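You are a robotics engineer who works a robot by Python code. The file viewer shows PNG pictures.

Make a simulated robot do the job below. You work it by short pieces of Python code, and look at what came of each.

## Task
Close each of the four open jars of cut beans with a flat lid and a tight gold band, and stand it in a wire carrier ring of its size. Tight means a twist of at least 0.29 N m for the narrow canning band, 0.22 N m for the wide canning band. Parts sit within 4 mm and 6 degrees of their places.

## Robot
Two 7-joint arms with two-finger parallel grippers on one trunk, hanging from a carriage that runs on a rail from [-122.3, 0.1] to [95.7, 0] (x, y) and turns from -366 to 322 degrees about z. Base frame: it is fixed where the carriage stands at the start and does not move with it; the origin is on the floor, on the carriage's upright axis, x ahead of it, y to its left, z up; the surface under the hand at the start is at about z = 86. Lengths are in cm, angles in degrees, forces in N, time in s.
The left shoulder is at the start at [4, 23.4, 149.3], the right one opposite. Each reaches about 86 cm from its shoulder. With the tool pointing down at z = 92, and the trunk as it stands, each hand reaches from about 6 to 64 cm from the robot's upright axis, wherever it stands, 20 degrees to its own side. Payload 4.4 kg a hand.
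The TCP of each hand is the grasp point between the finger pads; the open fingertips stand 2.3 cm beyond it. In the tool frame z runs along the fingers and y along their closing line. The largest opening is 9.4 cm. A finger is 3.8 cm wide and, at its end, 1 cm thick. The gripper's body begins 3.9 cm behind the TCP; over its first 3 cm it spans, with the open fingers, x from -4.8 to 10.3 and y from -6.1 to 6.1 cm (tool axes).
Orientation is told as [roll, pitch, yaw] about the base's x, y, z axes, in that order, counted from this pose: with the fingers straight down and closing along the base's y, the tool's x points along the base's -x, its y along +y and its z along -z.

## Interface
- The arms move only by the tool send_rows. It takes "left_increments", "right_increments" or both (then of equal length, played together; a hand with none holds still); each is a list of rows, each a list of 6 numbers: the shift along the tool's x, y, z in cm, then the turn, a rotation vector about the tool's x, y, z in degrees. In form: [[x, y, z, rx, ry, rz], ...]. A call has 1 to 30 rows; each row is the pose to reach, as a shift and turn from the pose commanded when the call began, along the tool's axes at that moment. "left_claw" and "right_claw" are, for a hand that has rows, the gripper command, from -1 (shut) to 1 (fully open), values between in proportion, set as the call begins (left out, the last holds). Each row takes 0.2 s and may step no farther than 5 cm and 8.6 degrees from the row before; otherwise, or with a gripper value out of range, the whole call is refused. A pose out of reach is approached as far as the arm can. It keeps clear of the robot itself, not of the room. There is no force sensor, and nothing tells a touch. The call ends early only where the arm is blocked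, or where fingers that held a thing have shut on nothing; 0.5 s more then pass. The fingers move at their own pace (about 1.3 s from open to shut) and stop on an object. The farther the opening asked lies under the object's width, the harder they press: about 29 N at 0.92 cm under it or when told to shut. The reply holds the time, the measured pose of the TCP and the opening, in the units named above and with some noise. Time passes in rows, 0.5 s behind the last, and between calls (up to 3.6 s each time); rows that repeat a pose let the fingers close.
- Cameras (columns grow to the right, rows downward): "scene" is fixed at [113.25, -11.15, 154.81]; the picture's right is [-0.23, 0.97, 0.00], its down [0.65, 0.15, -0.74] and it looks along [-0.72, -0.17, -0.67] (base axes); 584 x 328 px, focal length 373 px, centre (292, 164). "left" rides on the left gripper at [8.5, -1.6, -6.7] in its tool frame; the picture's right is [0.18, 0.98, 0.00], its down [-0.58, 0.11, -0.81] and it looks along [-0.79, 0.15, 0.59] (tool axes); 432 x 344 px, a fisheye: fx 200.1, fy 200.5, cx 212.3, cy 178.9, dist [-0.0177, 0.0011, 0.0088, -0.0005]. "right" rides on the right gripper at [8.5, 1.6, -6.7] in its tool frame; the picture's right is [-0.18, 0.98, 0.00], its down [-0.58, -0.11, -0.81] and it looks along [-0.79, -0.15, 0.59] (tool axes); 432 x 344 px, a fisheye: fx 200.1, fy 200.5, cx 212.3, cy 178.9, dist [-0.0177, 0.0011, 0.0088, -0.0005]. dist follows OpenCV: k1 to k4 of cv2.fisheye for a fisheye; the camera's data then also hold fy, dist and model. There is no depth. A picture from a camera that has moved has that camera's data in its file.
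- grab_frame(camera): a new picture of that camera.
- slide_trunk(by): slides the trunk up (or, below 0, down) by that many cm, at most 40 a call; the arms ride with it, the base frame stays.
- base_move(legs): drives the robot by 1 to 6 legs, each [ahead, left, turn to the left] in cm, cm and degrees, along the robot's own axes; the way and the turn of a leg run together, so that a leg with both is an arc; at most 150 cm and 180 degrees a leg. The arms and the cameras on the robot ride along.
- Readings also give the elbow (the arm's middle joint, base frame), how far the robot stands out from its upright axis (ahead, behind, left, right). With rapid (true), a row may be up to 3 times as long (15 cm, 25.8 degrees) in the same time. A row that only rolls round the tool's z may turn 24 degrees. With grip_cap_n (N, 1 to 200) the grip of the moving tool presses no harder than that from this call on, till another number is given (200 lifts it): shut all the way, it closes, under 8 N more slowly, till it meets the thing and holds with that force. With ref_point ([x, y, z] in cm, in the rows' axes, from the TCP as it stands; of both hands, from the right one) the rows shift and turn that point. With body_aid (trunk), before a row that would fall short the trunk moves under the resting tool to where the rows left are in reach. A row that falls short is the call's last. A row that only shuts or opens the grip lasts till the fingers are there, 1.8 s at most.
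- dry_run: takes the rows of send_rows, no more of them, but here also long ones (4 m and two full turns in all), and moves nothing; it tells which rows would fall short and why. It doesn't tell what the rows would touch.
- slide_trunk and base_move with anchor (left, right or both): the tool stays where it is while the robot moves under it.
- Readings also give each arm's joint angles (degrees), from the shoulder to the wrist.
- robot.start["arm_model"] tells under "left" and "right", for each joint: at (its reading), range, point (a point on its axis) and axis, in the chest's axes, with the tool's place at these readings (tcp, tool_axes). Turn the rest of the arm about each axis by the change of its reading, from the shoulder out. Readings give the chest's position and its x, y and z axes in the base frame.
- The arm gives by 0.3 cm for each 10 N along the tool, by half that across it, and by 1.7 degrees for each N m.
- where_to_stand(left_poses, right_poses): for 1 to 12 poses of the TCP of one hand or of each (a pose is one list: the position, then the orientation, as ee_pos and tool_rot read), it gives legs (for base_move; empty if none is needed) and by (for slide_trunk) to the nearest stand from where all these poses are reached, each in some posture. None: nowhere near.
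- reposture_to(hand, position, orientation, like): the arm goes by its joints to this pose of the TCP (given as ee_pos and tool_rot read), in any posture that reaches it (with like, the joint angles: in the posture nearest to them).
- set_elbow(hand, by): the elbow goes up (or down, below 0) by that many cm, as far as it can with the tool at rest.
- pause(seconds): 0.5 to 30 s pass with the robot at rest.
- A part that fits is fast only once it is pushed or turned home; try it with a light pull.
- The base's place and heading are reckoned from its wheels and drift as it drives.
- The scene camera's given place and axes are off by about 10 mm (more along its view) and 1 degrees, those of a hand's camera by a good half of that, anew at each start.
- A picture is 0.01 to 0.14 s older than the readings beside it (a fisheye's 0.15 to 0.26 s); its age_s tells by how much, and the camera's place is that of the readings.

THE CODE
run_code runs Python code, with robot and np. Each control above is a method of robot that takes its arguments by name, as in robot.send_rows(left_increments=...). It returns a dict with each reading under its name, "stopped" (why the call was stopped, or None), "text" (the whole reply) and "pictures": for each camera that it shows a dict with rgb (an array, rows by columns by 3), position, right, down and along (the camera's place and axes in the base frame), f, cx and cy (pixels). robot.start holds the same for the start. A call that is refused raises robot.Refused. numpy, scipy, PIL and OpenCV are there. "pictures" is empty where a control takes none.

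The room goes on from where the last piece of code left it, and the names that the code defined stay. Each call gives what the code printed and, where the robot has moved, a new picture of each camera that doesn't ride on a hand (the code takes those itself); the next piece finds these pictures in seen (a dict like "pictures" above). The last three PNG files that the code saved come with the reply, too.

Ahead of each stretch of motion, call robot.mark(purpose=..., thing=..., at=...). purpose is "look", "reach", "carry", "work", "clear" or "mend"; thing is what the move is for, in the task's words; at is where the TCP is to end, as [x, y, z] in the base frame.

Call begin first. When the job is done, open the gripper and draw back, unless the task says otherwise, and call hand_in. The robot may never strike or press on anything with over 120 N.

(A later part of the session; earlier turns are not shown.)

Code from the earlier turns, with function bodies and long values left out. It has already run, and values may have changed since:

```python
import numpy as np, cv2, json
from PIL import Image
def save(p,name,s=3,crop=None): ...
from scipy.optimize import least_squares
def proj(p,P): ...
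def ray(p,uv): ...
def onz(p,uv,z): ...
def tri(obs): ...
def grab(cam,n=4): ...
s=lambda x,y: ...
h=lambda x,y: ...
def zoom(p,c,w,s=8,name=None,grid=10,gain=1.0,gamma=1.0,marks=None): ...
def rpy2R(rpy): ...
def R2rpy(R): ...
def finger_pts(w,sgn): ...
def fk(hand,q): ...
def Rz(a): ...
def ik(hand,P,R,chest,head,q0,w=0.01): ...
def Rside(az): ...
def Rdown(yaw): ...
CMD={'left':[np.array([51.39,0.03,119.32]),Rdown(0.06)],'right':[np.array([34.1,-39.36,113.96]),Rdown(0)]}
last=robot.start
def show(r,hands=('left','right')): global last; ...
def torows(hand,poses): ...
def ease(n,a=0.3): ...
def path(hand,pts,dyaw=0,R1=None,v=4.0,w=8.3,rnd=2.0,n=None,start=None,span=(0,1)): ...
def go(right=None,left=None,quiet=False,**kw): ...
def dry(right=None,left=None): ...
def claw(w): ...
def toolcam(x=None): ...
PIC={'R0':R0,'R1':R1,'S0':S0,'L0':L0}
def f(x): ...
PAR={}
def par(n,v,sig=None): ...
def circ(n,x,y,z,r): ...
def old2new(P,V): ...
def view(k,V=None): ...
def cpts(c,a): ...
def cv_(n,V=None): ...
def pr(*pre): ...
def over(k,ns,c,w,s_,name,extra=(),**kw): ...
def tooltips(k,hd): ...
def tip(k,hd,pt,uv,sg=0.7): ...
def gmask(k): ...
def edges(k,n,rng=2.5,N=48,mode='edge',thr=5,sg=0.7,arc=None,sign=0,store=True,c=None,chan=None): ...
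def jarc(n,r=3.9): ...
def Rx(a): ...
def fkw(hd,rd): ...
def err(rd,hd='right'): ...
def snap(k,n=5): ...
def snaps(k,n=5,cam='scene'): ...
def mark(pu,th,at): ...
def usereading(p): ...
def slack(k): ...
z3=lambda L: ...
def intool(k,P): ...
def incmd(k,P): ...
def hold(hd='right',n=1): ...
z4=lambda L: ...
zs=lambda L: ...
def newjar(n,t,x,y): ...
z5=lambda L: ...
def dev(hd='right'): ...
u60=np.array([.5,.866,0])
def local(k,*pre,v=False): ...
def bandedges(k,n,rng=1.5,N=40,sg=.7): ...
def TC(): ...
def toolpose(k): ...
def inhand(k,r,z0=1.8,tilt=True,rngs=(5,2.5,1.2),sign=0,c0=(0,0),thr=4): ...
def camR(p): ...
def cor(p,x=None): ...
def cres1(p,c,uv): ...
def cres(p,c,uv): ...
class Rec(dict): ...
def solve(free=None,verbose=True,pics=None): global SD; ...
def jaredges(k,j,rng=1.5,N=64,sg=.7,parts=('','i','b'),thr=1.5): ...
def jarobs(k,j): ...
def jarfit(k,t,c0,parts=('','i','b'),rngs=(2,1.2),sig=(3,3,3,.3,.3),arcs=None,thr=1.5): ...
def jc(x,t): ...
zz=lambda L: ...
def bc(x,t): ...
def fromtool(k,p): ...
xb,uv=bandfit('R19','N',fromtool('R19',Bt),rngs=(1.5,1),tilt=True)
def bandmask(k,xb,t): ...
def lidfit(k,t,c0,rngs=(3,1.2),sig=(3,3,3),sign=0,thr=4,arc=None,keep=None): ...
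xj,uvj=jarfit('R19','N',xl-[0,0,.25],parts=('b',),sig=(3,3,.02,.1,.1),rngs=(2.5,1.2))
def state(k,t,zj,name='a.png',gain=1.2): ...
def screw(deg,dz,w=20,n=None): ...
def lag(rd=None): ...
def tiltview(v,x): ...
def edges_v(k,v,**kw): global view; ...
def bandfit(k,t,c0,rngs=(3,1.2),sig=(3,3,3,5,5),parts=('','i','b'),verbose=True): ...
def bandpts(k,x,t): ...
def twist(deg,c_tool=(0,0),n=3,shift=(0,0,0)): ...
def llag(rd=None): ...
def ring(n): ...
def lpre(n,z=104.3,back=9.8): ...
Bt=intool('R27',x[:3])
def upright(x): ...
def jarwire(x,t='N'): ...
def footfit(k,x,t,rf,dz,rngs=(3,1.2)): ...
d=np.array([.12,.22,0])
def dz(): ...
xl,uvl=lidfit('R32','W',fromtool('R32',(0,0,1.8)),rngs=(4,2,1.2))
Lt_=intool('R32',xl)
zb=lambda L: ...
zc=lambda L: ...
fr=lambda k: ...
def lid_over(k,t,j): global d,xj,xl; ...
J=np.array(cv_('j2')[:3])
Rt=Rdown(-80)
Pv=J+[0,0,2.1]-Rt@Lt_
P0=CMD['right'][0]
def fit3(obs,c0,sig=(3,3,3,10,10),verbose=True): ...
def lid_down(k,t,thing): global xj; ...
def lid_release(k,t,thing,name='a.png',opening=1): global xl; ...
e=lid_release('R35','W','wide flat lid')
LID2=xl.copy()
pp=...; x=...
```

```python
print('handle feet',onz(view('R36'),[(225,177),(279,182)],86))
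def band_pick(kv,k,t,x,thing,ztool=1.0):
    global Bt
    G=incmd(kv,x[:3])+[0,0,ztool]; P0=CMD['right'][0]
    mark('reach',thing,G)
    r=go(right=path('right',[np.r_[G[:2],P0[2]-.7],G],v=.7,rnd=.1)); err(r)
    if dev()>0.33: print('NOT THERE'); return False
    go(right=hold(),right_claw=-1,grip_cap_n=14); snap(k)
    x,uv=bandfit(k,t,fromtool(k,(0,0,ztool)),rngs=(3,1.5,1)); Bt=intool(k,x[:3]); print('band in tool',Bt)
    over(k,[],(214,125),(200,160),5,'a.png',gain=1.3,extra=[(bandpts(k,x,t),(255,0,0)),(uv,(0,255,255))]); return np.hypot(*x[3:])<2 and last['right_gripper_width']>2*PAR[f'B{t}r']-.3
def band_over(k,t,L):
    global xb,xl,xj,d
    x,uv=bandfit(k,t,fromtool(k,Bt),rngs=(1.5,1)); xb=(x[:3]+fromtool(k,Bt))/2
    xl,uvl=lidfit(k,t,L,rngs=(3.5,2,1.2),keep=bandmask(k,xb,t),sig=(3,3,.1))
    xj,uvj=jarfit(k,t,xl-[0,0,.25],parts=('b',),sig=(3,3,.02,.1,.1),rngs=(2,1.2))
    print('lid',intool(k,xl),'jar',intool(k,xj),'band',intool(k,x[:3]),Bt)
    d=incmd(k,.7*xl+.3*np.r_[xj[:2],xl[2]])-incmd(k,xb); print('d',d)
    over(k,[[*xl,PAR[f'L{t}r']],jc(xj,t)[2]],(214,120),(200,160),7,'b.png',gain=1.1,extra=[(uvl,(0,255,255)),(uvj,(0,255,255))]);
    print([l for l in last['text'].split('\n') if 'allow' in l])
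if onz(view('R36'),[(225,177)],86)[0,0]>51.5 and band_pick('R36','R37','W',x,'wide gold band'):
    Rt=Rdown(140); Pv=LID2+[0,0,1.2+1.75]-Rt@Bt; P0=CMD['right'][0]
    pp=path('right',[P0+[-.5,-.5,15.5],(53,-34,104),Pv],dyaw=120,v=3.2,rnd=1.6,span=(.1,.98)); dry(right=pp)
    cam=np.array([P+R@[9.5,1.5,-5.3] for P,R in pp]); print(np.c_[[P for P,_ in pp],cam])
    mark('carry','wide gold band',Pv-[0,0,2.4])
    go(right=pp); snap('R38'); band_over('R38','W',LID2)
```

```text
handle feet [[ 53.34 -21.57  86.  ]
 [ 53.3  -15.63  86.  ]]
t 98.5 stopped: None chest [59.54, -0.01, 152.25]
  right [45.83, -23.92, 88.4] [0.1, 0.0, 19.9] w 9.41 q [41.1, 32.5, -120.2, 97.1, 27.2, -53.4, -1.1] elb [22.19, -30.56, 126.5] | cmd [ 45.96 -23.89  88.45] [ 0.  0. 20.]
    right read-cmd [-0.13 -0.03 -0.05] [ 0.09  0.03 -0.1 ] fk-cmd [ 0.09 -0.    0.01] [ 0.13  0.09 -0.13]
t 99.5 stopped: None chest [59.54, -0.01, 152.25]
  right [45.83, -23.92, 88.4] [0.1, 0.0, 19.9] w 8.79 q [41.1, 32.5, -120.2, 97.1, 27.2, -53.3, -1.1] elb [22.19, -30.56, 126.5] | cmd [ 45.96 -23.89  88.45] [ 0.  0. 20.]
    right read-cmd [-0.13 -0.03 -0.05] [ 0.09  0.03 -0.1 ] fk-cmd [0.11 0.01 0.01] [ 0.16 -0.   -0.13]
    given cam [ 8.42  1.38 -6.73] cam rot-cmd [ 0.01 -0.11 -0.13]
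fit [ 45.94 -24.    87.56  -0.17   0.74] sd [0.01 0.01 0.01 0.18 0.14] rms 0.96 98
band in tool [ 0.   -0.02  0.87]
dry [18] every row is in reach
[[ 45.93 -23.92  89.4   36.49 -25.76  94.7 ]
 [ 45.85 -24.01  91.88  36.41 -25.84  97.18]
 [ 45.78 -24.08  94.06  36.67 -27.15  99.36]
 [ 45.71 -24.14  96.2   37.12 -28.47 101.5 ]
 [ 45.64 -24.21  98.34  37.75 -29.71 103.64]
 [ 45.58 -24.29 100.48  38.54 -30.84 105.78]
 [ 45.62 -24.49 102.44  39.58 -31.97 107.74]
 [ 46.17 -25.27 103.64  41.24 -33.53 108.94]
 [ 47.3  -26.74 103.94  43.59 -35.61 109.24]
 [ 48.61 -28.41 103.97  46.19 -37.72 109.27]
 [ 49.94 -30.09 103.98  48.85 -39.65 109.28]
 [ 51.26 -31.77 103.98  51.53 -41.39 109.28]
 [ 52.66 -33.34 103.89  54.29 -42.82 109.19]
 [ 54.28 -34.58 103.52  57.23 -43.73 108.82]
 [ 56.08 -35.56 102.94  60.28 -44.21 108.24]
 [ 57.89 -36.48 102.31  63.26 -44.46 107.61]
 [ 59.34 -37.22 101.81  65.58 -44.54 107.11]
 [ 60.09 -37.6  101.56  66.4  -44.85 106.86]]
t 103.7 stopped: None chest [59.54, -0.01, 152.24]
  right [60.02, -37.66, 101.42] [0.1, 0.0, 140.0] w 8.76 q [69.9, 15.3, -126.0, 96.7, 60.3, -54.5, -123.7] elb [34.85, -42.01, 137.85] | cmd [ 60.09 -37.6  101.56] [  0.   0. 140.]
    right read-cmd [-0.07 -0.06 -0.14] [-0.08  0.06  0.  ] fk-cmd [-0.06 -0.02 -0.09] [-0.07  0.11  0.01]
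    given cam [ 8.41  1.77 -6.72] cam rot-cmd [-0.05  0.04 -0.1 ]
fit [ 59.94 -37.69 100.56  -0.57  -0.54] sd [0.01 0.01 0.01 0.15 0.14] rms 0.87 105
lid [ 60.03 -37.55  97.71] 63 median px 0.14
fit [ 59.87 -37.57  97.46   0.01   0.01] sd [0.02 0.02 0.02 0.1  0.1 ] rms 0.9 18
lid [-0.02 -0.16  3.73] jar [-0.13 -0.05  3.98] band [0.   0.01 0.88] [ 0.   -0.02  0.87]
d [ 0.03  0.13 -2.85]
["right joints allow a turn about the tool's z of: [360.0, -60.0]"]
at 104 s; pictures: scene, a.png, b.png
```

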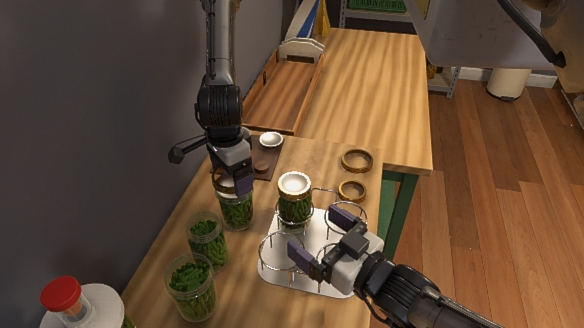

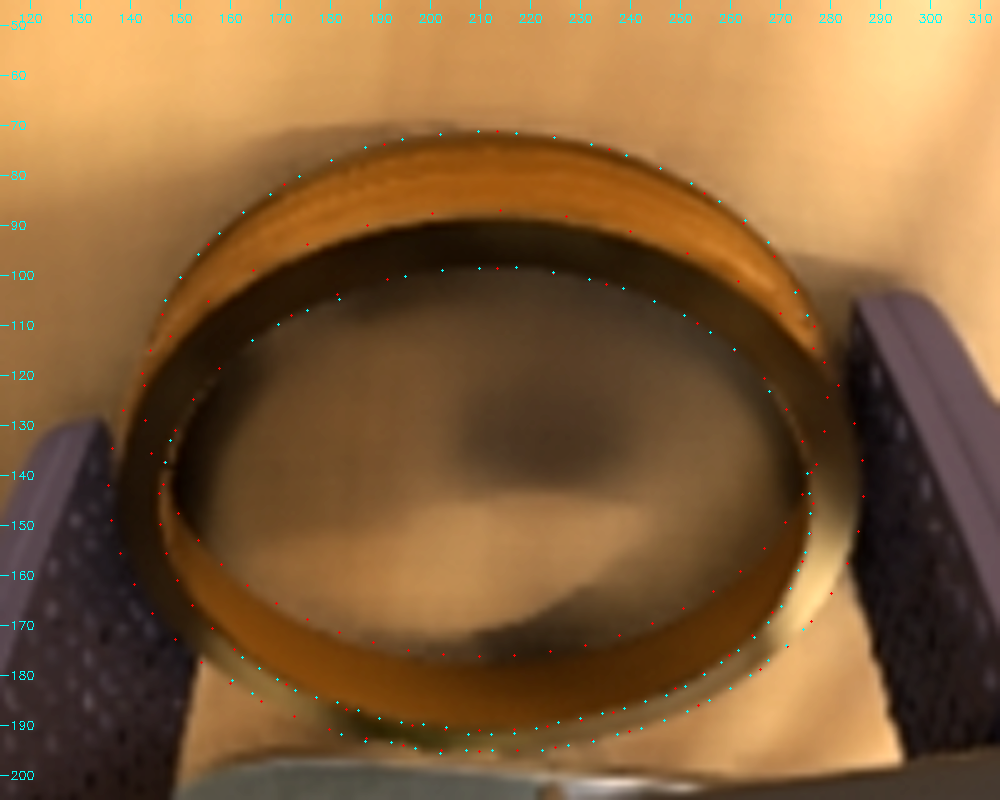

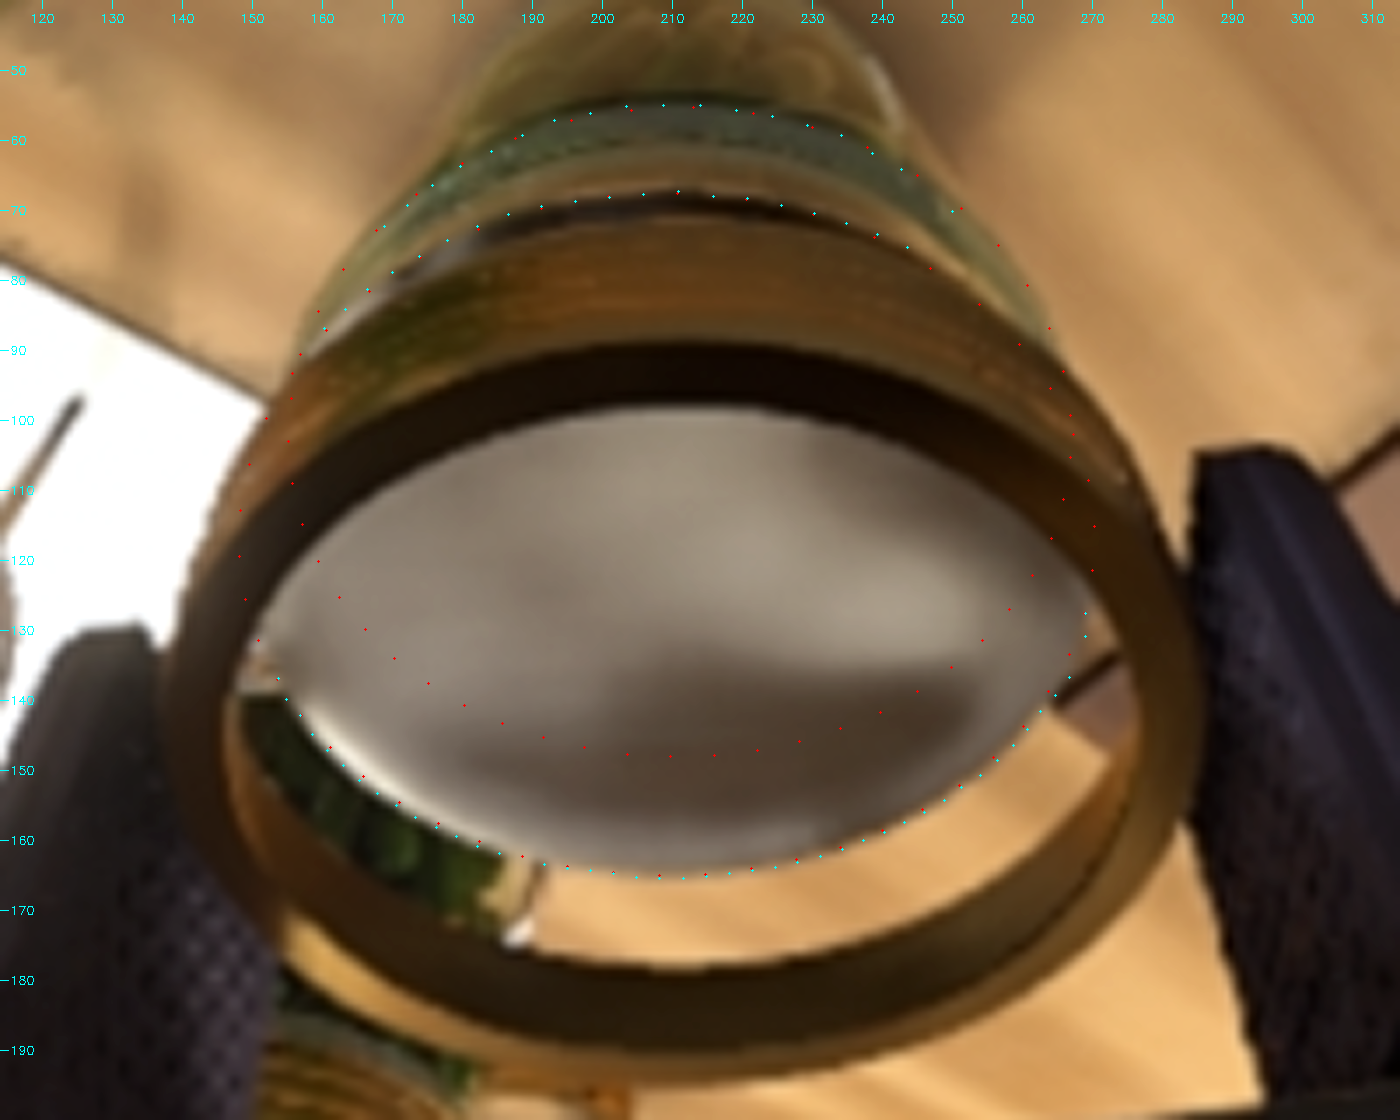

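```python
def dzm(rd=None):
    rd=rd or last; return (rd['right_ee_pos'][2]+fkw('right',rd)[0][2])/2-CMD['right'][0][2]
def state(k,t,zj,name='a.png',gain=1.2):
    global xs
    xs,uv=bandfit(k,t,fromtool(k,Bt),rngs=(5,2.5,1.5,1)); b=intool(k,xs[:3]); ex=[(bandpts(k,xs,t),(255,0,0))]
    try:
        xj,uvj=jarfit(k,t,fromtool(k,(b[0],b[1],b[2]+zj)),parts=('b',),sig=(.02,.02,3,.1,.1),rngs=(2.5,1.2)); ex.append((uvj,(0,255,255)))
        print('band',b,'above rim',round(xs[2]-xj[2],2))
    except Exception as e_: print('band',b,'no bead fit')
    return over(k,[],(214,115),(220,180),6,name,gain=gain,extra=ex)
def band_down(k,t,thing):
    P0=CMD['right'][0].copy(); z0=dzm(); G=P0+d+[0,0,.38]
    mark('carry',thing,G)
    r=go(right=path('right',[P0+[d[0],d[1],-.5],G+[0,0,.75]],v=.45,rnd=.1)); err(r); print('give',dzm()-z0)
    if dzm()-z0<.25: r=go(right=path('right',[G],v=.35)); print('give',dzm()-z0)
    snap(k); state(k,t,.8)
band_down('R39','W','wide gold band'); snaps('S39');
```

```text
t 105.4 stopped: None chest [59.54, -0.01, 152.23]
  right [60.03, -37.5, 99.72] [0.1, 0.0, 139.9] w 8.74 q [68.0, 14.5, -126.4, 94.1, 59.5, -53.4, -124.1] elb [35.28, -41.73, 136.73] | cmd [ 60.12 -37.47  99.83] [  0.   0. 140.]
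    right read-cmd [-0.09 -0.03 -0.11] [-0.08  0.06 -0.1 ] fk-cmd [-0.05  0.05 -0.08] [-0.05  0.14 -0.04]
give 0.019695535710724243
t 106.4 stopped: None chest [59.53, -0.03, 152.26]
  right [60.07, -37.58, 99.27] [-0.2, -0.1, 139.9] w 8.67 q [67.4, 14.2, -126.4, 92.9, 59.7, -52.9, -124.7] elb [34.75, -41.86, 136.39] | cmd [ 60.12 -37.47  99.08] [  0.   0. 140.]
give 0.2921480707004349
    right read-cmd [-0.05 -0.11  0.19] [ 0.22 -0.05 -0.1 ] fk-cmd [ 0.01 -0.08  0.17] [ 0.07  0.1  -0.12]
    given cam [ 8.49  1.74 -6.69] cam rot-cmd [ 0.16  0.04 -0.15]
fit [ 60.03 -37.61  98.41  -0.53  -0.55] sd [0.01 0.01 0.01 0.14 0.15] rms 0.84 109
fit [ 60.02 -37.61  97.77   0.01   0.01] sd [0.02 0.02 0.06 0.1  0.1 ] rms 1.17 15
band [-0.01  0.    0.86] above rim 0.64
at 106 s; pictures: scene, a.png
```

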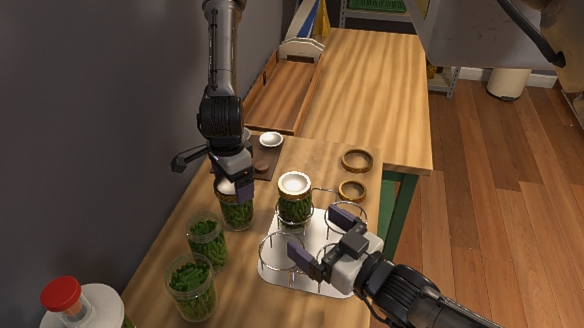

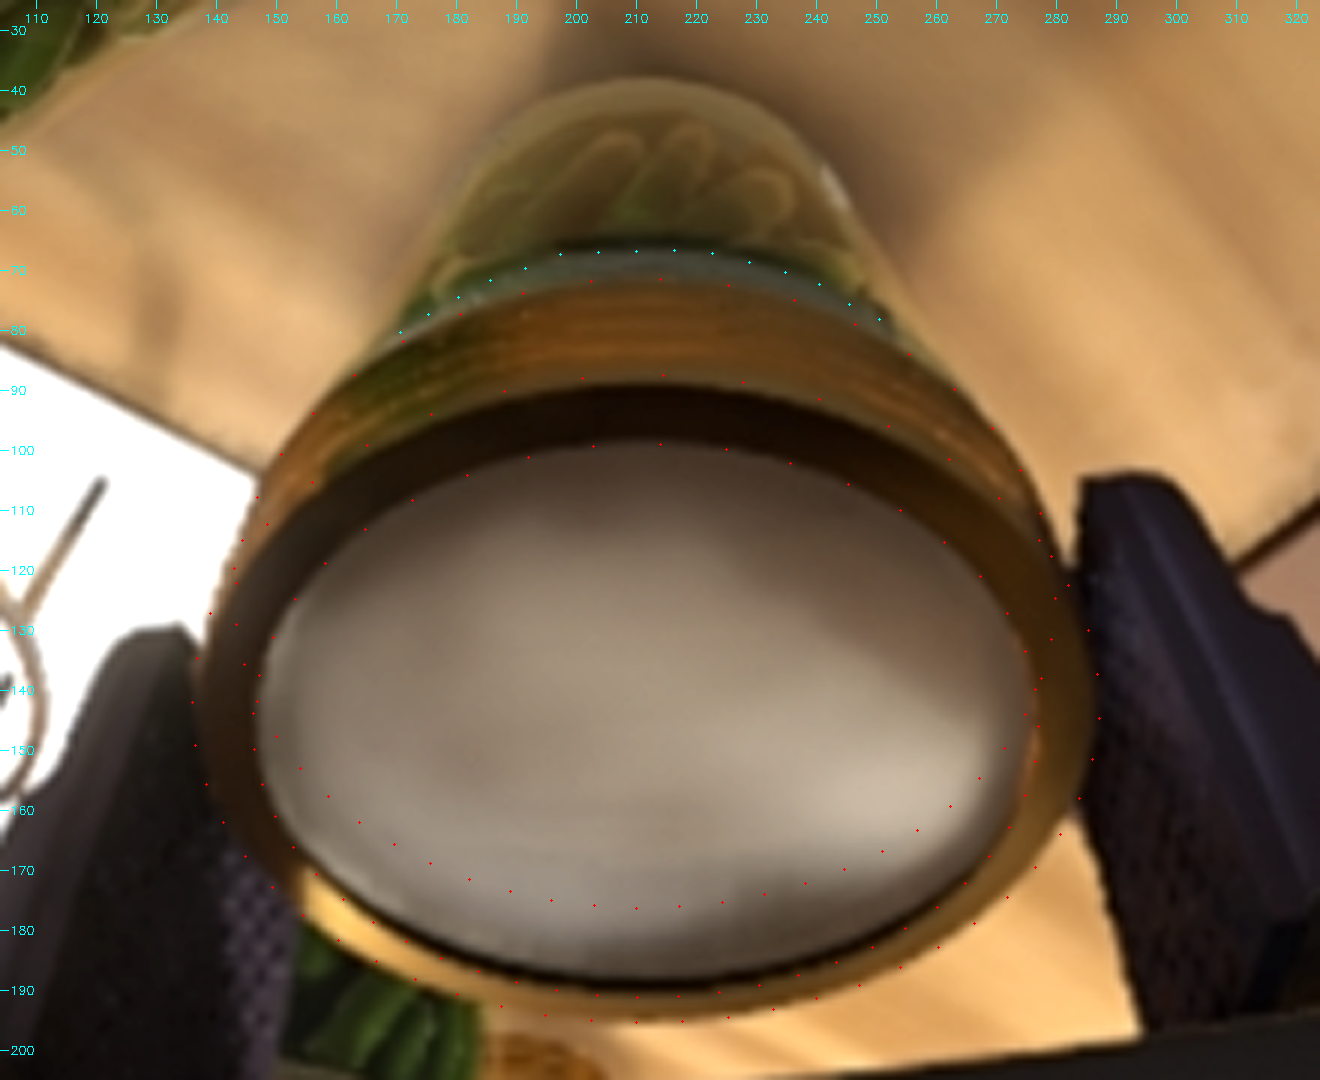

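```python
pp=screw(300,.45); dry(right=pp)
mark('work','wide gold band',pp[-1][0])
r=go(right=pp); print('lag',lag(),'give',dzm()); snap('R40'); snaps('S40'); state('R40','W',.3)
Image.fromarray(np.hstack([zoom(PIC[k],(235,200),(70,80),8,gain=1.5) for k in('S0','S39','S40')])).save('b.png')
```

```text
dry [17] right hand would fall short: row 11, 12, 13, 14, 15, 16, 17 (row 11: joint 3, 7 at its end (1 is at the shoulder); short by 0.1 cm and 102.0 degrees; another posture of the arm reaches the last pose; with body_aid the robot looks for a place from which the rows are in reach)
t 110.2 stopped: None chest [59.56, -0.02, 152.22]
  right [60.15, -37.35, 98.66] [0.1, 0.3, -160.0] w 8.67 q [17.1, 14.6, -54.8, 92.2, 22.5, -90.3, 131.8] elb [31.95, -20.99, 117.72] | cmd [ 60.12 -37.47  98.63] [   0.    0. -160.]
lag 0.02 give 0.03790476523194286
    right read-cmd [0.03 0.12 0.03] [ 0.01 -0.32 -0.  ] fk-cmd [0.13 0.07 0.05] [ 0.11 -0.27  0.03]
    given cam [ 8.26  1.77 -6.74] cam rot-cmd [ 0.01 -0.19 -0.  ]
fit [ 60.07 -37.45  97.93   0.75  -0.09] sd [0.01 0.01 0.02 0.17 0.15] rms 1.01 92
fit [ 60.06 -37.46  97.67  -0.     0.01] sd [0.02 0.02 0.06 0.1  0.1 ] rms 0.86 15
band [-0.04 -0.03  0.75] above rim 0.26
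at 110 s; pictures: scene, a.png, b.png
```

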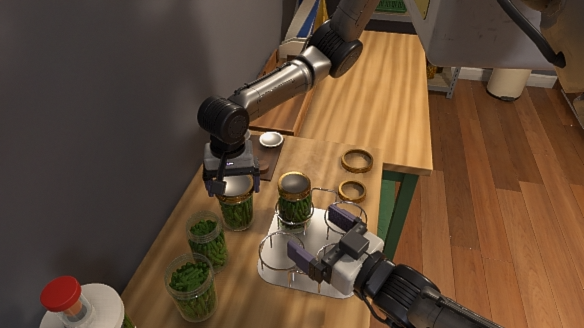

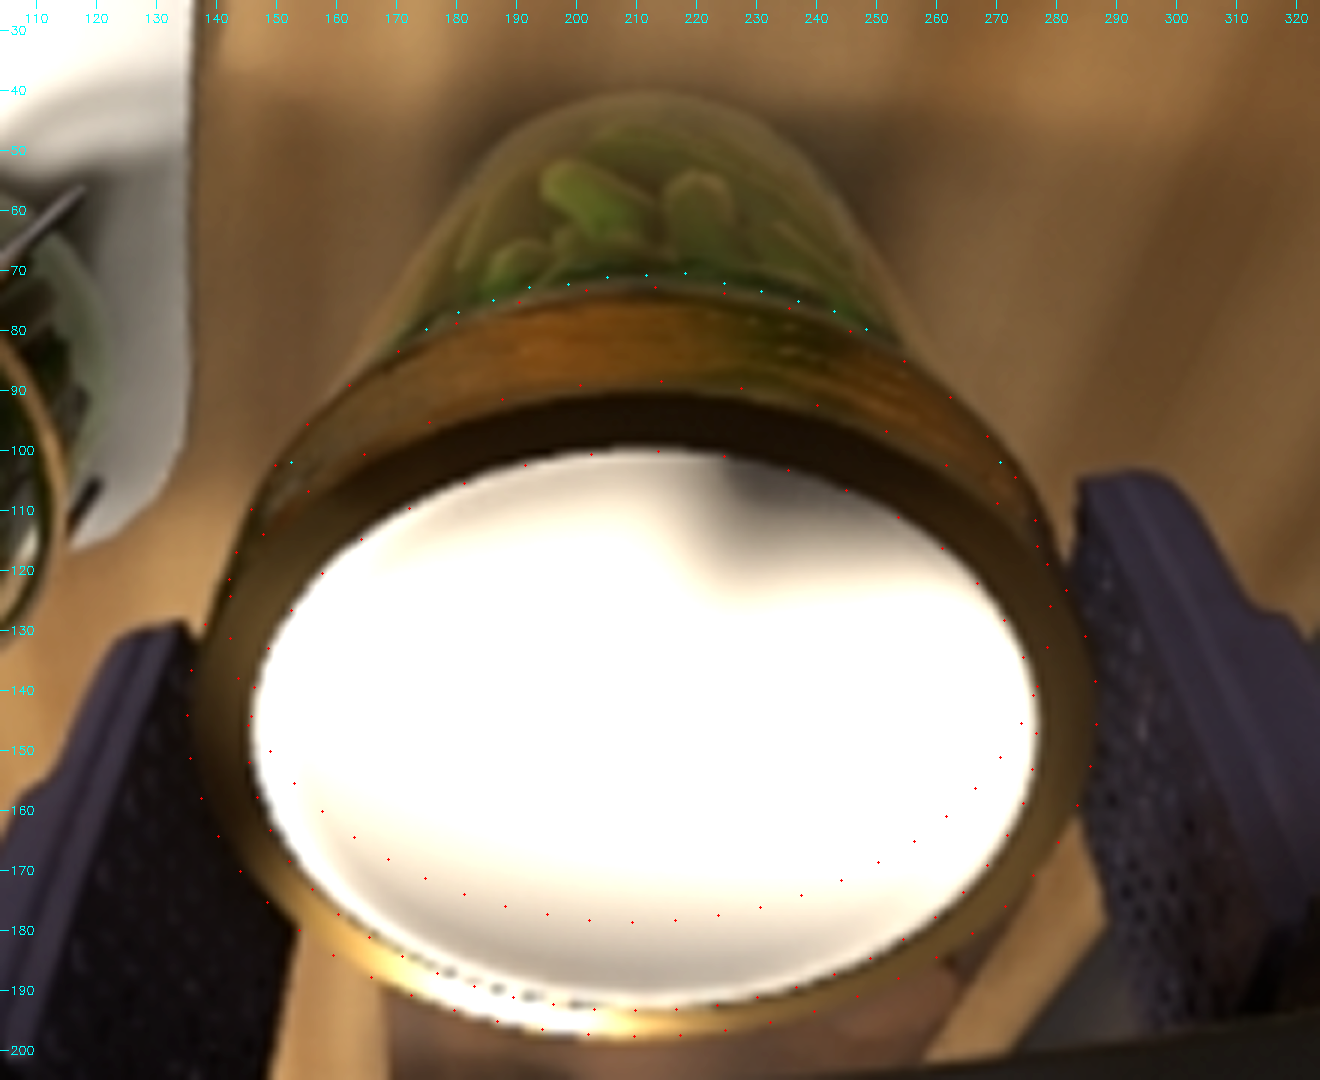

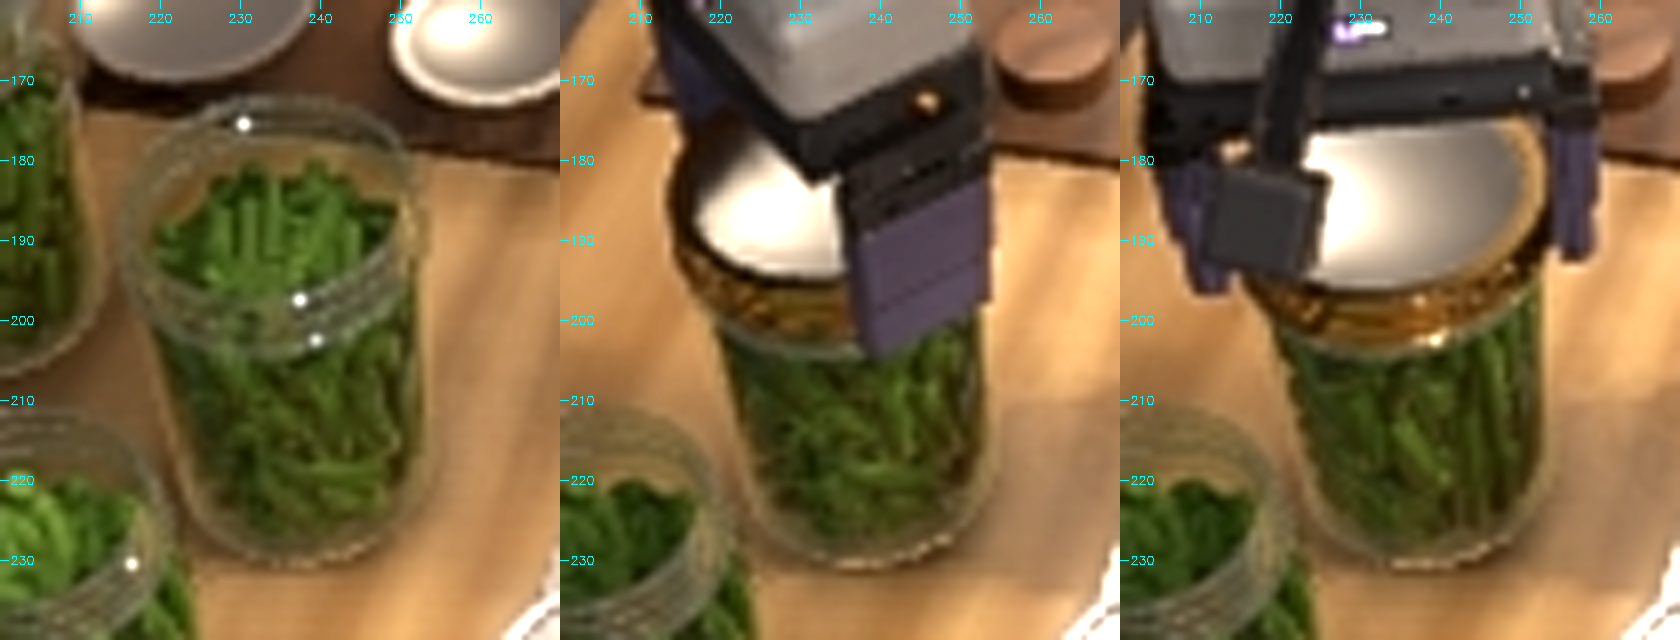

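```python
dd=ray(view('S28'),(324,189.6))[0]; o=view('S28')['position']; print('handle top',o+dd*(53.3-o[0])/dd[0])
def pull(k,t,thing):
    G=CMD['right'][0]+[0,0,1.2]; mark('work',thing,G)
    r=go(right=path('right',[G],n=4),right_claw=-1,grip_cap_n=200); print('give',dzm()); snap(k); state(k,t,.3)
pull('R41','W','wide gold band, light pull'); snaps('S41')
Image.fromarray(np.hstack([zoom(PIC[k],(235,200),(70,80),8,gain=1.5) for k in('S40','S41')])).save('b.png')
```

```text
handle top [ 53.3  -18.72  93.63]
t 111.4 stopped: None chest [59.54, 0.01, 152.21]
  right [60.12, -37.44, 99.53] [-0.1, -0.3, -160.0] w 8.64 q [17.3, 14.6, -54.5, 93.6, 22.3, -92.2, 132.2] elb [32.07, -21.29, 117.39] | cmd [ 60.12 -37.47  99.83] [   0.    0. -160.]
give -0.27869040885239826
    right read-cmd [-0.    0.03 -0.3 ] [-0.01  0.32 -0.  ] fk-cmd [ 0.08  0.04 -0.25] [-0.03  0.26 -0.12]
    given cam [ 8.31  1.66 -6.71] cam rot-cmd [-0.03  0.38 -0.19]
fit [ 60.04 -37.48  98.82   0.77   0.36] sd [0.01 0.01 0.02 0.18 0.15] rms 1.08 87
fit [ 60.03 -37.48  98.59   0.     0.01] sd [0.02 0.02 0.06 0.1  0.1 ] rms 0.83 14
band [-0.02 -0.03  0.73] above rim 0.23
at 111 s; pictures: scene, a.png, b.png
```

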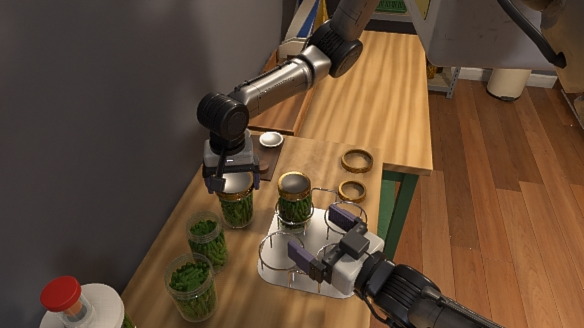

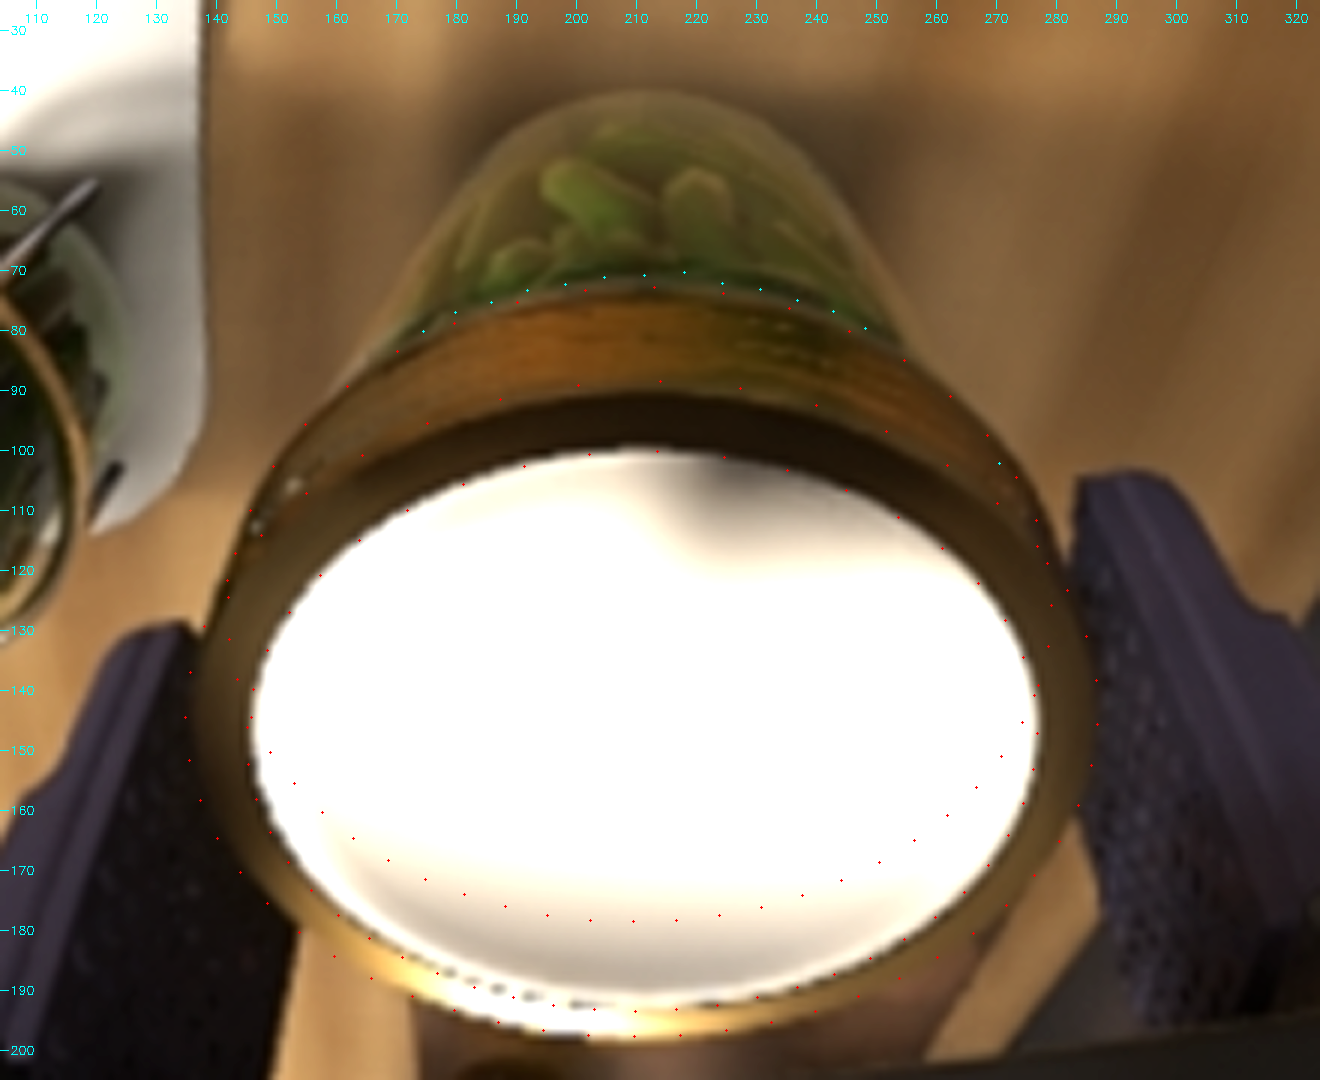

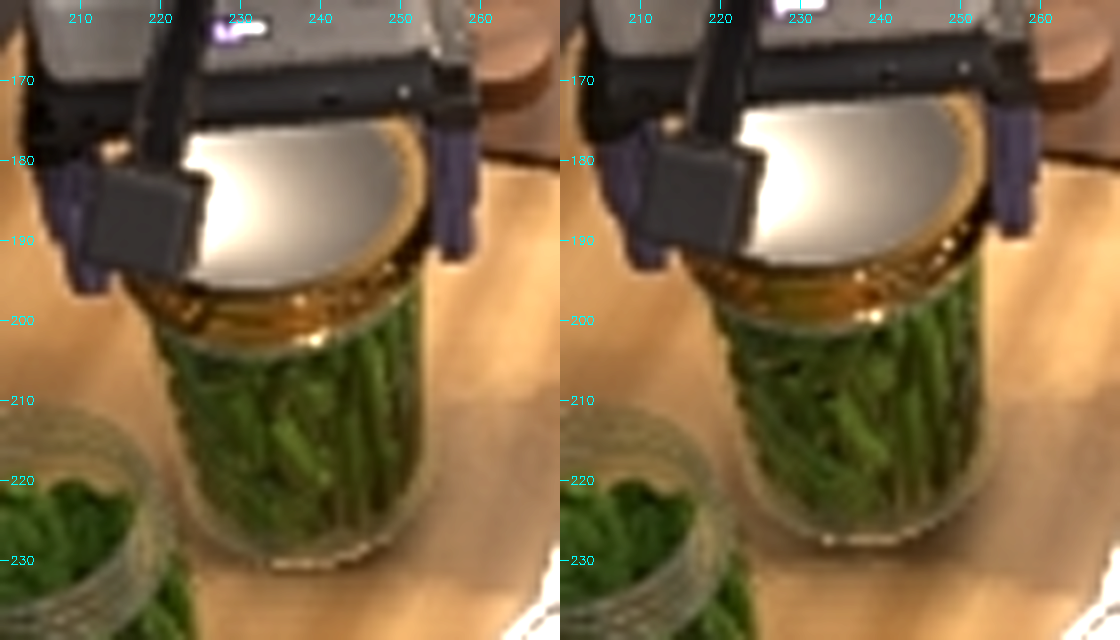

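```python
def to_holder(rn,t,yaw_by,via,thing,zl=105.3):
    ztop=zl+(8.4 if t=='W' else 8.6); c=ring(rn); Rt=Rz(yaw_by)@CMD['right'][1]; G=np.array([c[0],c[1],ztop+.15])-Rt@Bt; P0=CMD['right'][0]
    pp=path('right',[np.r_[P0[:2],G[2]-1]]+[np.r_[v,G[2]] for v in via]+[G],dyaw=yaw_by,v=2.8,rnd=1.8,span=(.12,1))
    LG=lpre(rn,zl,.8)+[0,.1,0]
    pl=path('left',[LG+9*u60],n=len(pp)-1); pl+=path('left',[LG],v=1.8,start=pl[-1])
    pp+=[pp[-1]]*(len(pl)-len(pp)); txt=robot.dry_run(right_increments=torows('right',pp[:30]),left_increments=torows('left',pl[:30]))['text']; print(len(pl),txt)
    if 'every row' not in txt: return False
    mark('carry',thing,G); r=go(right=pp,left=pl); err(r,'left'); err(r); return dev('left')<.5 and dev()<.5
Bt=intool('R41',xs[:3])
ok=to_holder('r3','W',100,[],'wide jar of cut beans, to the left hand over its ring')
snap('R42'); snaps('L42',cam='left')
Image.fromarray(np.hstack([zoom(PIC['R42'],(214,110),(260,220),3,gain=1.3),zoom(PIC['L42'],(214,160),(260,220),3,gain=1.6)])).save('a.png')
```

```text
22 every row is in reach
t 116.3 stopped: None chest [59.54, 0.01, 152.26]
  left [69.87, -23.99, 105.15] [-8.0, -89.6, -112.0] w 9.4 q [-22.4, 27.6, -43.4, 104.1, 29.9, 22.7, -25.0] elb [96.9, 12.57, 119.94] | cmd [ 69.84 -23.79 105.3 ] [-120.  -90.    0.]
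  right [69.4, -24.67, 114.48] [0.1, 0.3, -60.4] w 8.64 q [44.3, 8.3, -88.9, 115.6, 46.2, -103.0, 80.7] elb [38.66, -34.14, 125.54] | cmd [ 69.6  -24.54 114.58] [  0.   0. -60.]
    left read-cmd [ 0.03 -0.2  -0.15] [ 0.37 -0.15 -0.  ] fk-cmd [ 0.23 -0.04 -0.05] [ 0.27 -0.14 -0.02]
    right read-cmd [-0.2  -0.13 -0.1 ] [ 0.31  0.06 -0.4 ] fk-cmd [ 0.04 -0.12 -0.12] [ 0.25  0.09 -0.37]
    right read-cmd [-0.2  -0.13 -0.1 ] [ 0.31  0.06 -0.4 ] fk-cmd [ 0.04 -0.12 -0.12] [ 0.25  0.09 -0.37]
    given cam [ 8.43  1.49 -6.65] cam rot-cmd [ 0.1   0.   -0.32]
at 116 s; pictures: scene, a.png
```

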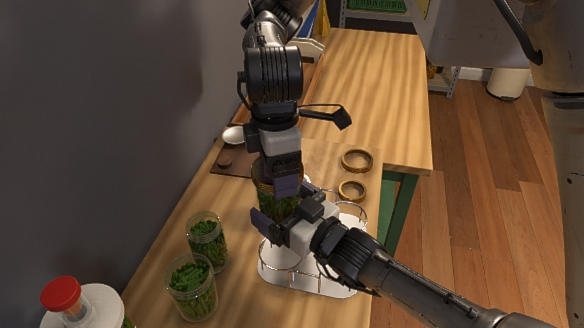

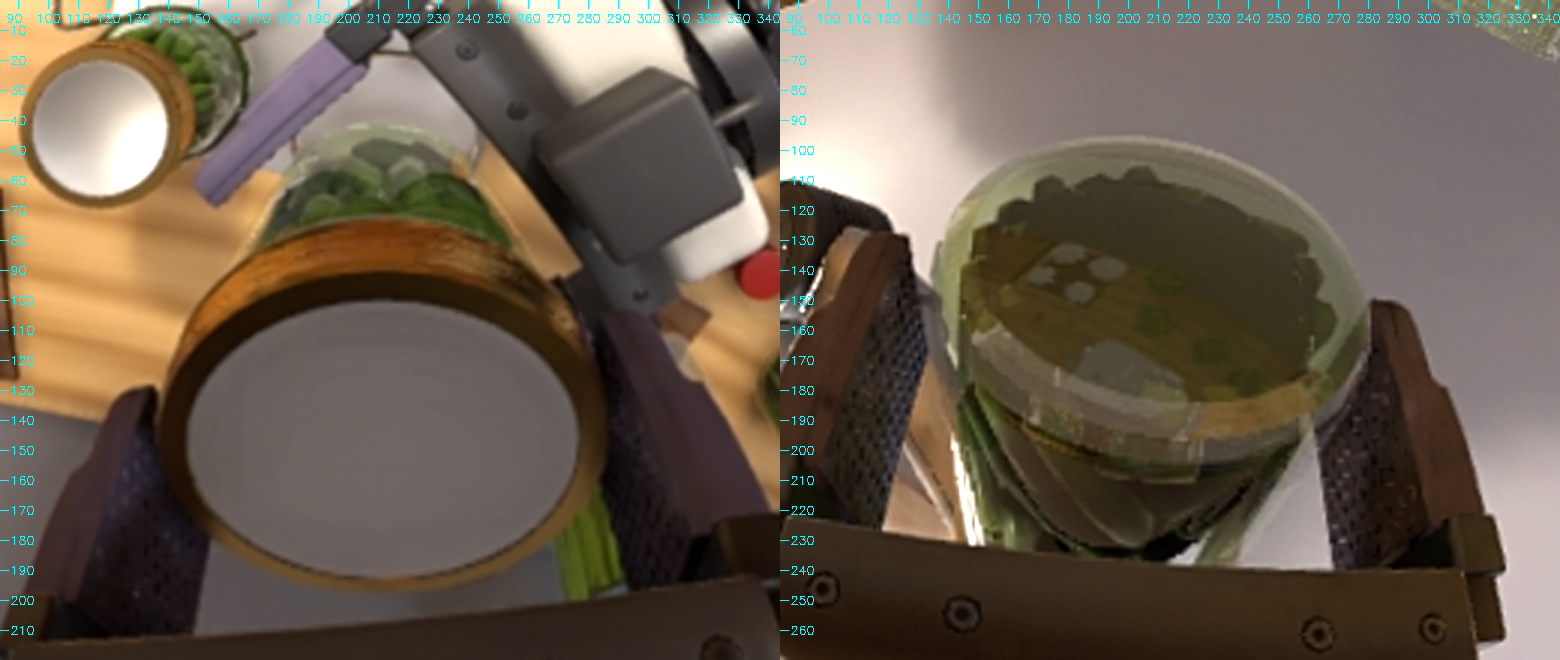

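```python
def tighten(thing,steps=(24,12,12,12,12),goal=.9):
    mark('work',thing,CMD['right'][0])
    r=go(left=hold('left'),left_claw=-1); b=llag(); print('base',lag(),b); err(r,'left'); err(r); snaps('La',cam='left'); snap('Ra')
    for s_ in steps:
        r=go(right=twist(s_,Bt[:2],n=max(2,int(round(s_/6))),shift=(0,0,-s_/360*.5)),quiet=True)
        print('turned',s_,'lag',lag(),'left',round(llag()-b,2),'w',r['right_gripper_width'],r['left_gripper_width'],'j7',r['right_joint angles'][6])
        if r['stopped'] or(b-llag()>goal and lag()>goal*.85): break
    show(r); snaps('Lb',cam='left'); snap('Rb')
    Image.fromarray(np.hstack([zoom(PIC[k],(214,120),(200,180),4,gain=1.5) for k in('Ra','Rb')])).save('a.png')
    Image.fromarray(np.hstack([zoom(PIC[k],(214,160),(200,180),4,gain=1.8) for k in('La','Lb')])).save('b.png')
_go=go
def go(*a,**k):
    global last
    last=_go(*a,**k); return last
tighten('wide gold band')
```

```text
t 117.8 stopped: None chest [59.53, 0.0, 152.26]
  left [69.9, -24.0, 105.12] [-25.1, -89.8, -94.9] w 7.94 q [-22.3, 27.6, -43.4, 103.9, 29.8, 22.9, -24.9] elb [96.9, 12.57, 119.94] | cmd [ 69.84 -23.79 105.3 ] [-120.  -90.    0.]
base -0.32 0.02
    left read-cmd [ 0.06 -0.21 -0.18] [ 0.2  -0.02 -0.  ] fk-cmd [ 0.27 -0.11 -0.12] [ 0.15 -0.18  0.04]
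    right read-cmd [-0.22 -0.12 -0.11] [ 0.35  0.2  -0.3 ] fk-cmd [-0.01 -0.11 -0.12] [ 0.3   0.22 -0.34]
    right read-cmd [-0.22 -0.12 -0.11] [ 0.35  0.2  -0.3 ] fk-cmd [-0.01 -0.11 -0.12] [ 0.3   0.22 -0.34]
    given cam [ 8.27  1.59 -6.69] cam rot-cmd [ 0.29  0.18 -0.28]
turned 24 lag 0.71 left -2.0 w 8.84 7.94 j7 104.7
turned 12 lag -0.12 left -0.88 w 8.89 7.94 j7 118.1
turned 12 lag 0.71 left -1.77 w 8.66 7.94 j7 129.8
turned 12 lag 0.34 left -1.34 w 8.87 7.94 j7 139.8
turned 12 lag -1.12 left -0.1 w 8.63 7.94 j7 151.3
t 124.5 stopped: None chest [59.49, -0.01, 152.19]
  left [69.98, -23.97, 105.12] [-2.3, -89.8, -117.7] w 7.94 q [-22.2, 27.7, -43.6, 103.8, 29.8, 22.9, -24.8] elb [96.84, 12.62, 119.49] | cmd [ 69.84 -23.79 105.3 ] [-120.  -90.    0.]
  right [69.45, -24.59, 114.68] [-0.1, 0.2, -133.1] w 8.63 q [41.5, 8.2, -86.1, 116.0, 44.2, -105.6, 151.3] elb [38.01, -32.61, 124.54] | cmd [ 69.63 -24.58 114.48] [   0.    0. -132.]
    right read-cmd [-0.18 -0.01  0.2 ] [ 0.21 -0.06 -1.1 ] fk-cmd [-0.11 -0.07  0.17] [ 0.25  0.04 -1.14]
    given cam [ 8.3   1.7  -6.75] cam rot-cmd [ 0.21 -0.01 -1.19]
at 125 s; pictures: scene, a.png, b.png
```

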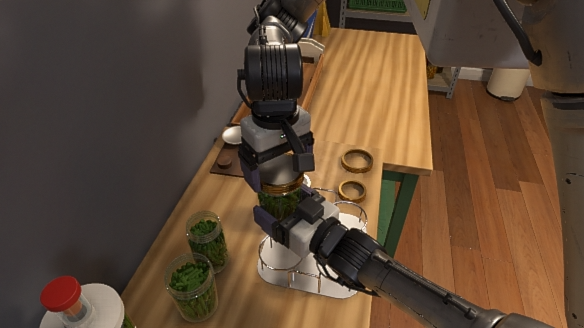

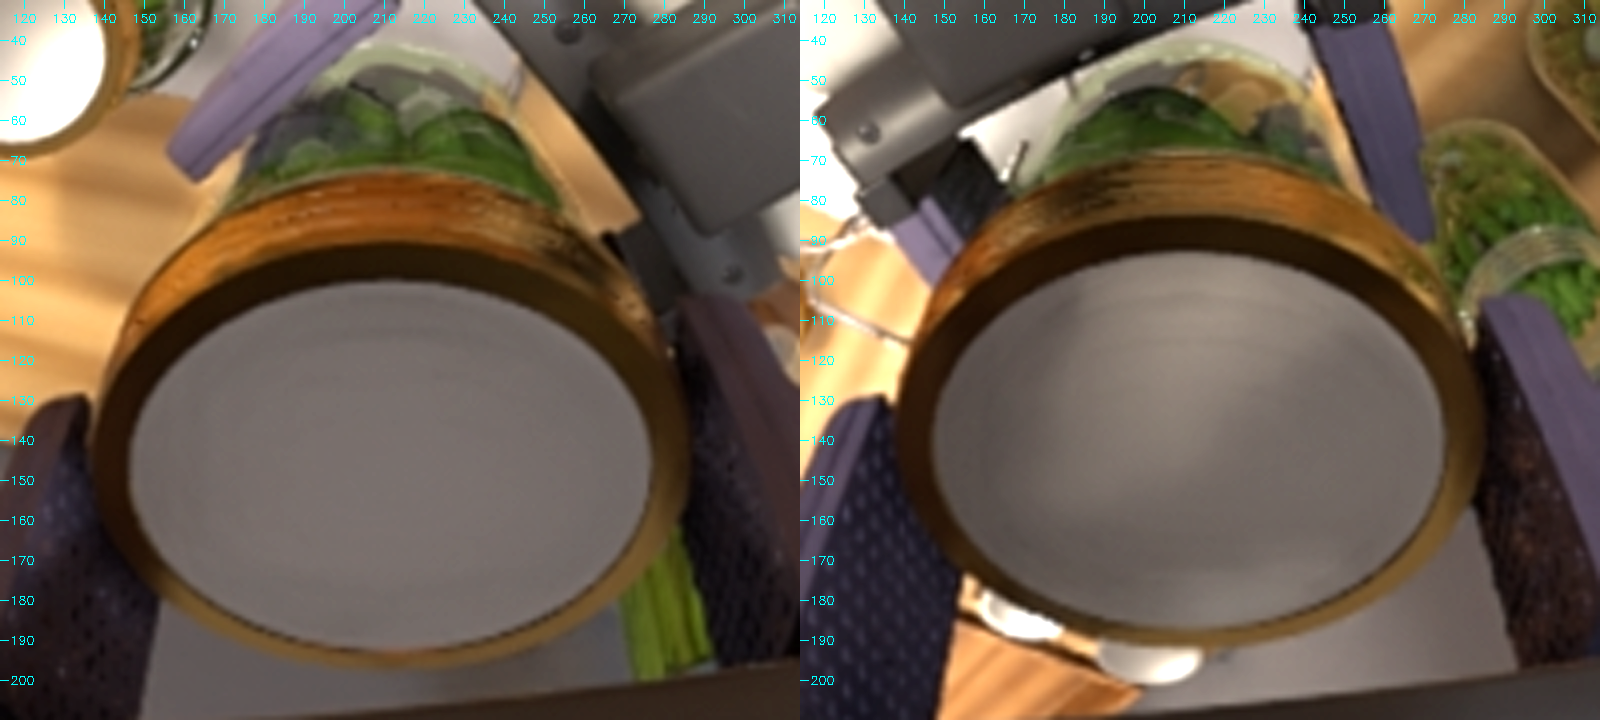

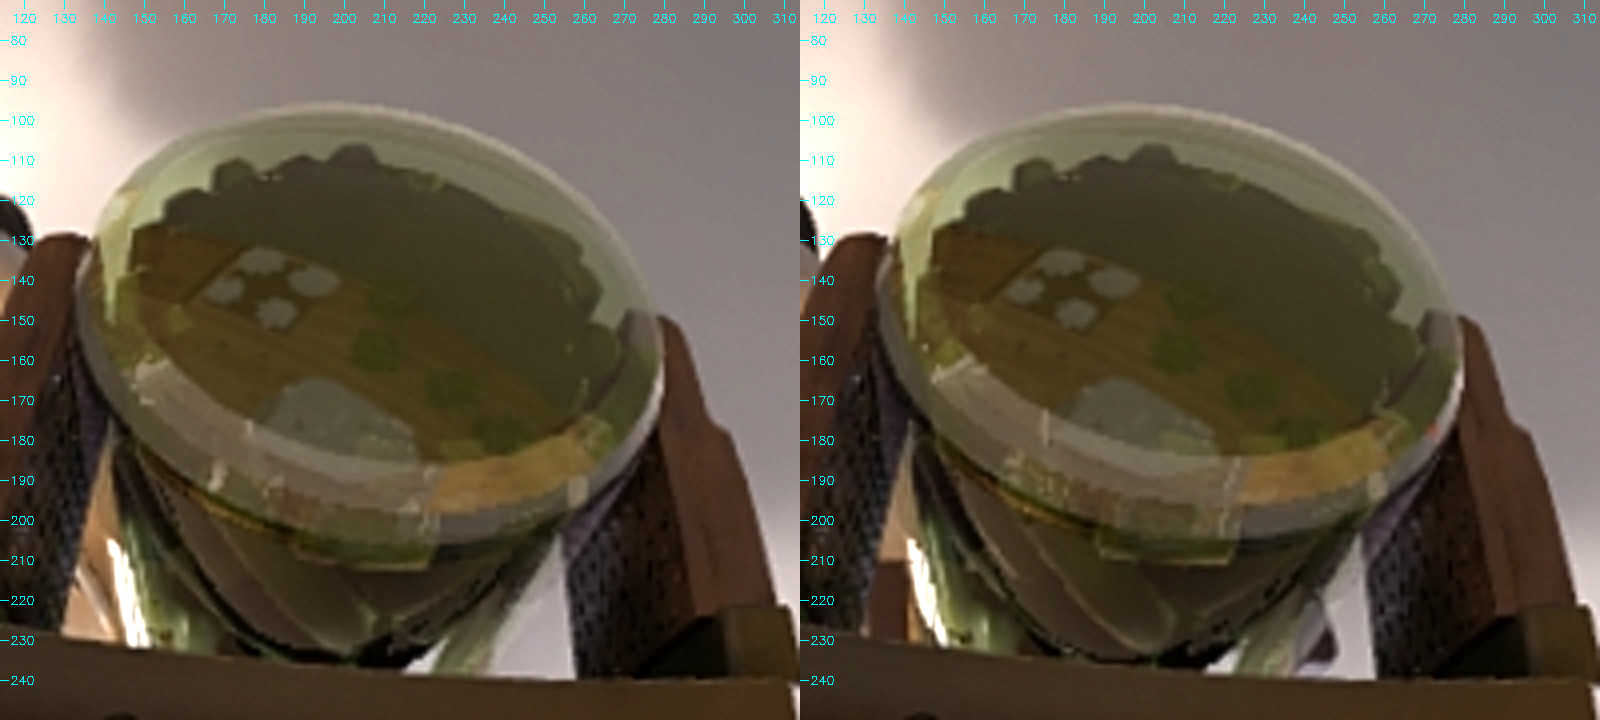

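```python
x,uv=bandfit('Rb','W',fromtool('Rb',(.2,0,.9)),rngs=(5,2.5,1.5,1)); Bt=intool('Rb',x[:3]); print(Bt)
mark('work','wide gold band',CMD['right'][0])
r=go(right=twist(5,Bt[:2],n=2)); print('lag',lag(),'left',llag()); err(r); err(r,'left'); snap('R43'); state('R43','W',.25);
```

```text
fit [ 69.47 -24.6  113.69   1.33   4.32] sd [0.01 0.01 0.01 0.2  0.19] rms 1.14 87
[ 0.09 -0.04  1.01]
t 125.3 stopped: None chest [59.5, -0.01, 152.19]
  right [69.48, -24.6, 114.68] [-0.2, 0.4, -136.4] w 8.63 q [40.6, 8.1, -85.2, 116.0, 43.5, -106.2, 153.8] elb [38.29, -32.26, 123.9] | cmd [ 69.62 -24.58 114.48] [   0.    0. -137.]
lag 0.58 left -1.9
    right read-cmd [-0.14 -0.02  0.2 ] [ 0.42 -0.15  0.6 ] fk-cmd [-0.03 -0.08  0.21] [ 0.29 -0.14  0.57]
    left read-cmd [ 0.19 -0.19 -0.18] [ 0.28 -0.12 -1.9 ] fk-cmd [ 0.18 -0.1  -0.19] [ 0.26 -0.12 -1.9 ]
    right read-cmd [-0.14 -0.02  0.2 ] [ 0.42 -0.15  0.6 ] fk-cmd [-0.03 -0.08  0.21] [ 0.29 -0.14  0.57]
    given cam [ 8.3   1.67 -6.63] cam rot-cmd [ 0.23 -0.08  0.51]
fit [ 69.47 -24.64 113.59   1.77   3.26] sd [0.01 0.01 0.02 0.22 0.21] rms 1.17 76
fit [ 69.47 -24.63 113.26   0.01  -0.  ] sd [0.02 0.02 0.06 0.1  0.1 ] rms 0.78 11
band [ 0.04 -0.04  1.08] above rim 0.33
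at 125 s; pictures: scene, a.png
```

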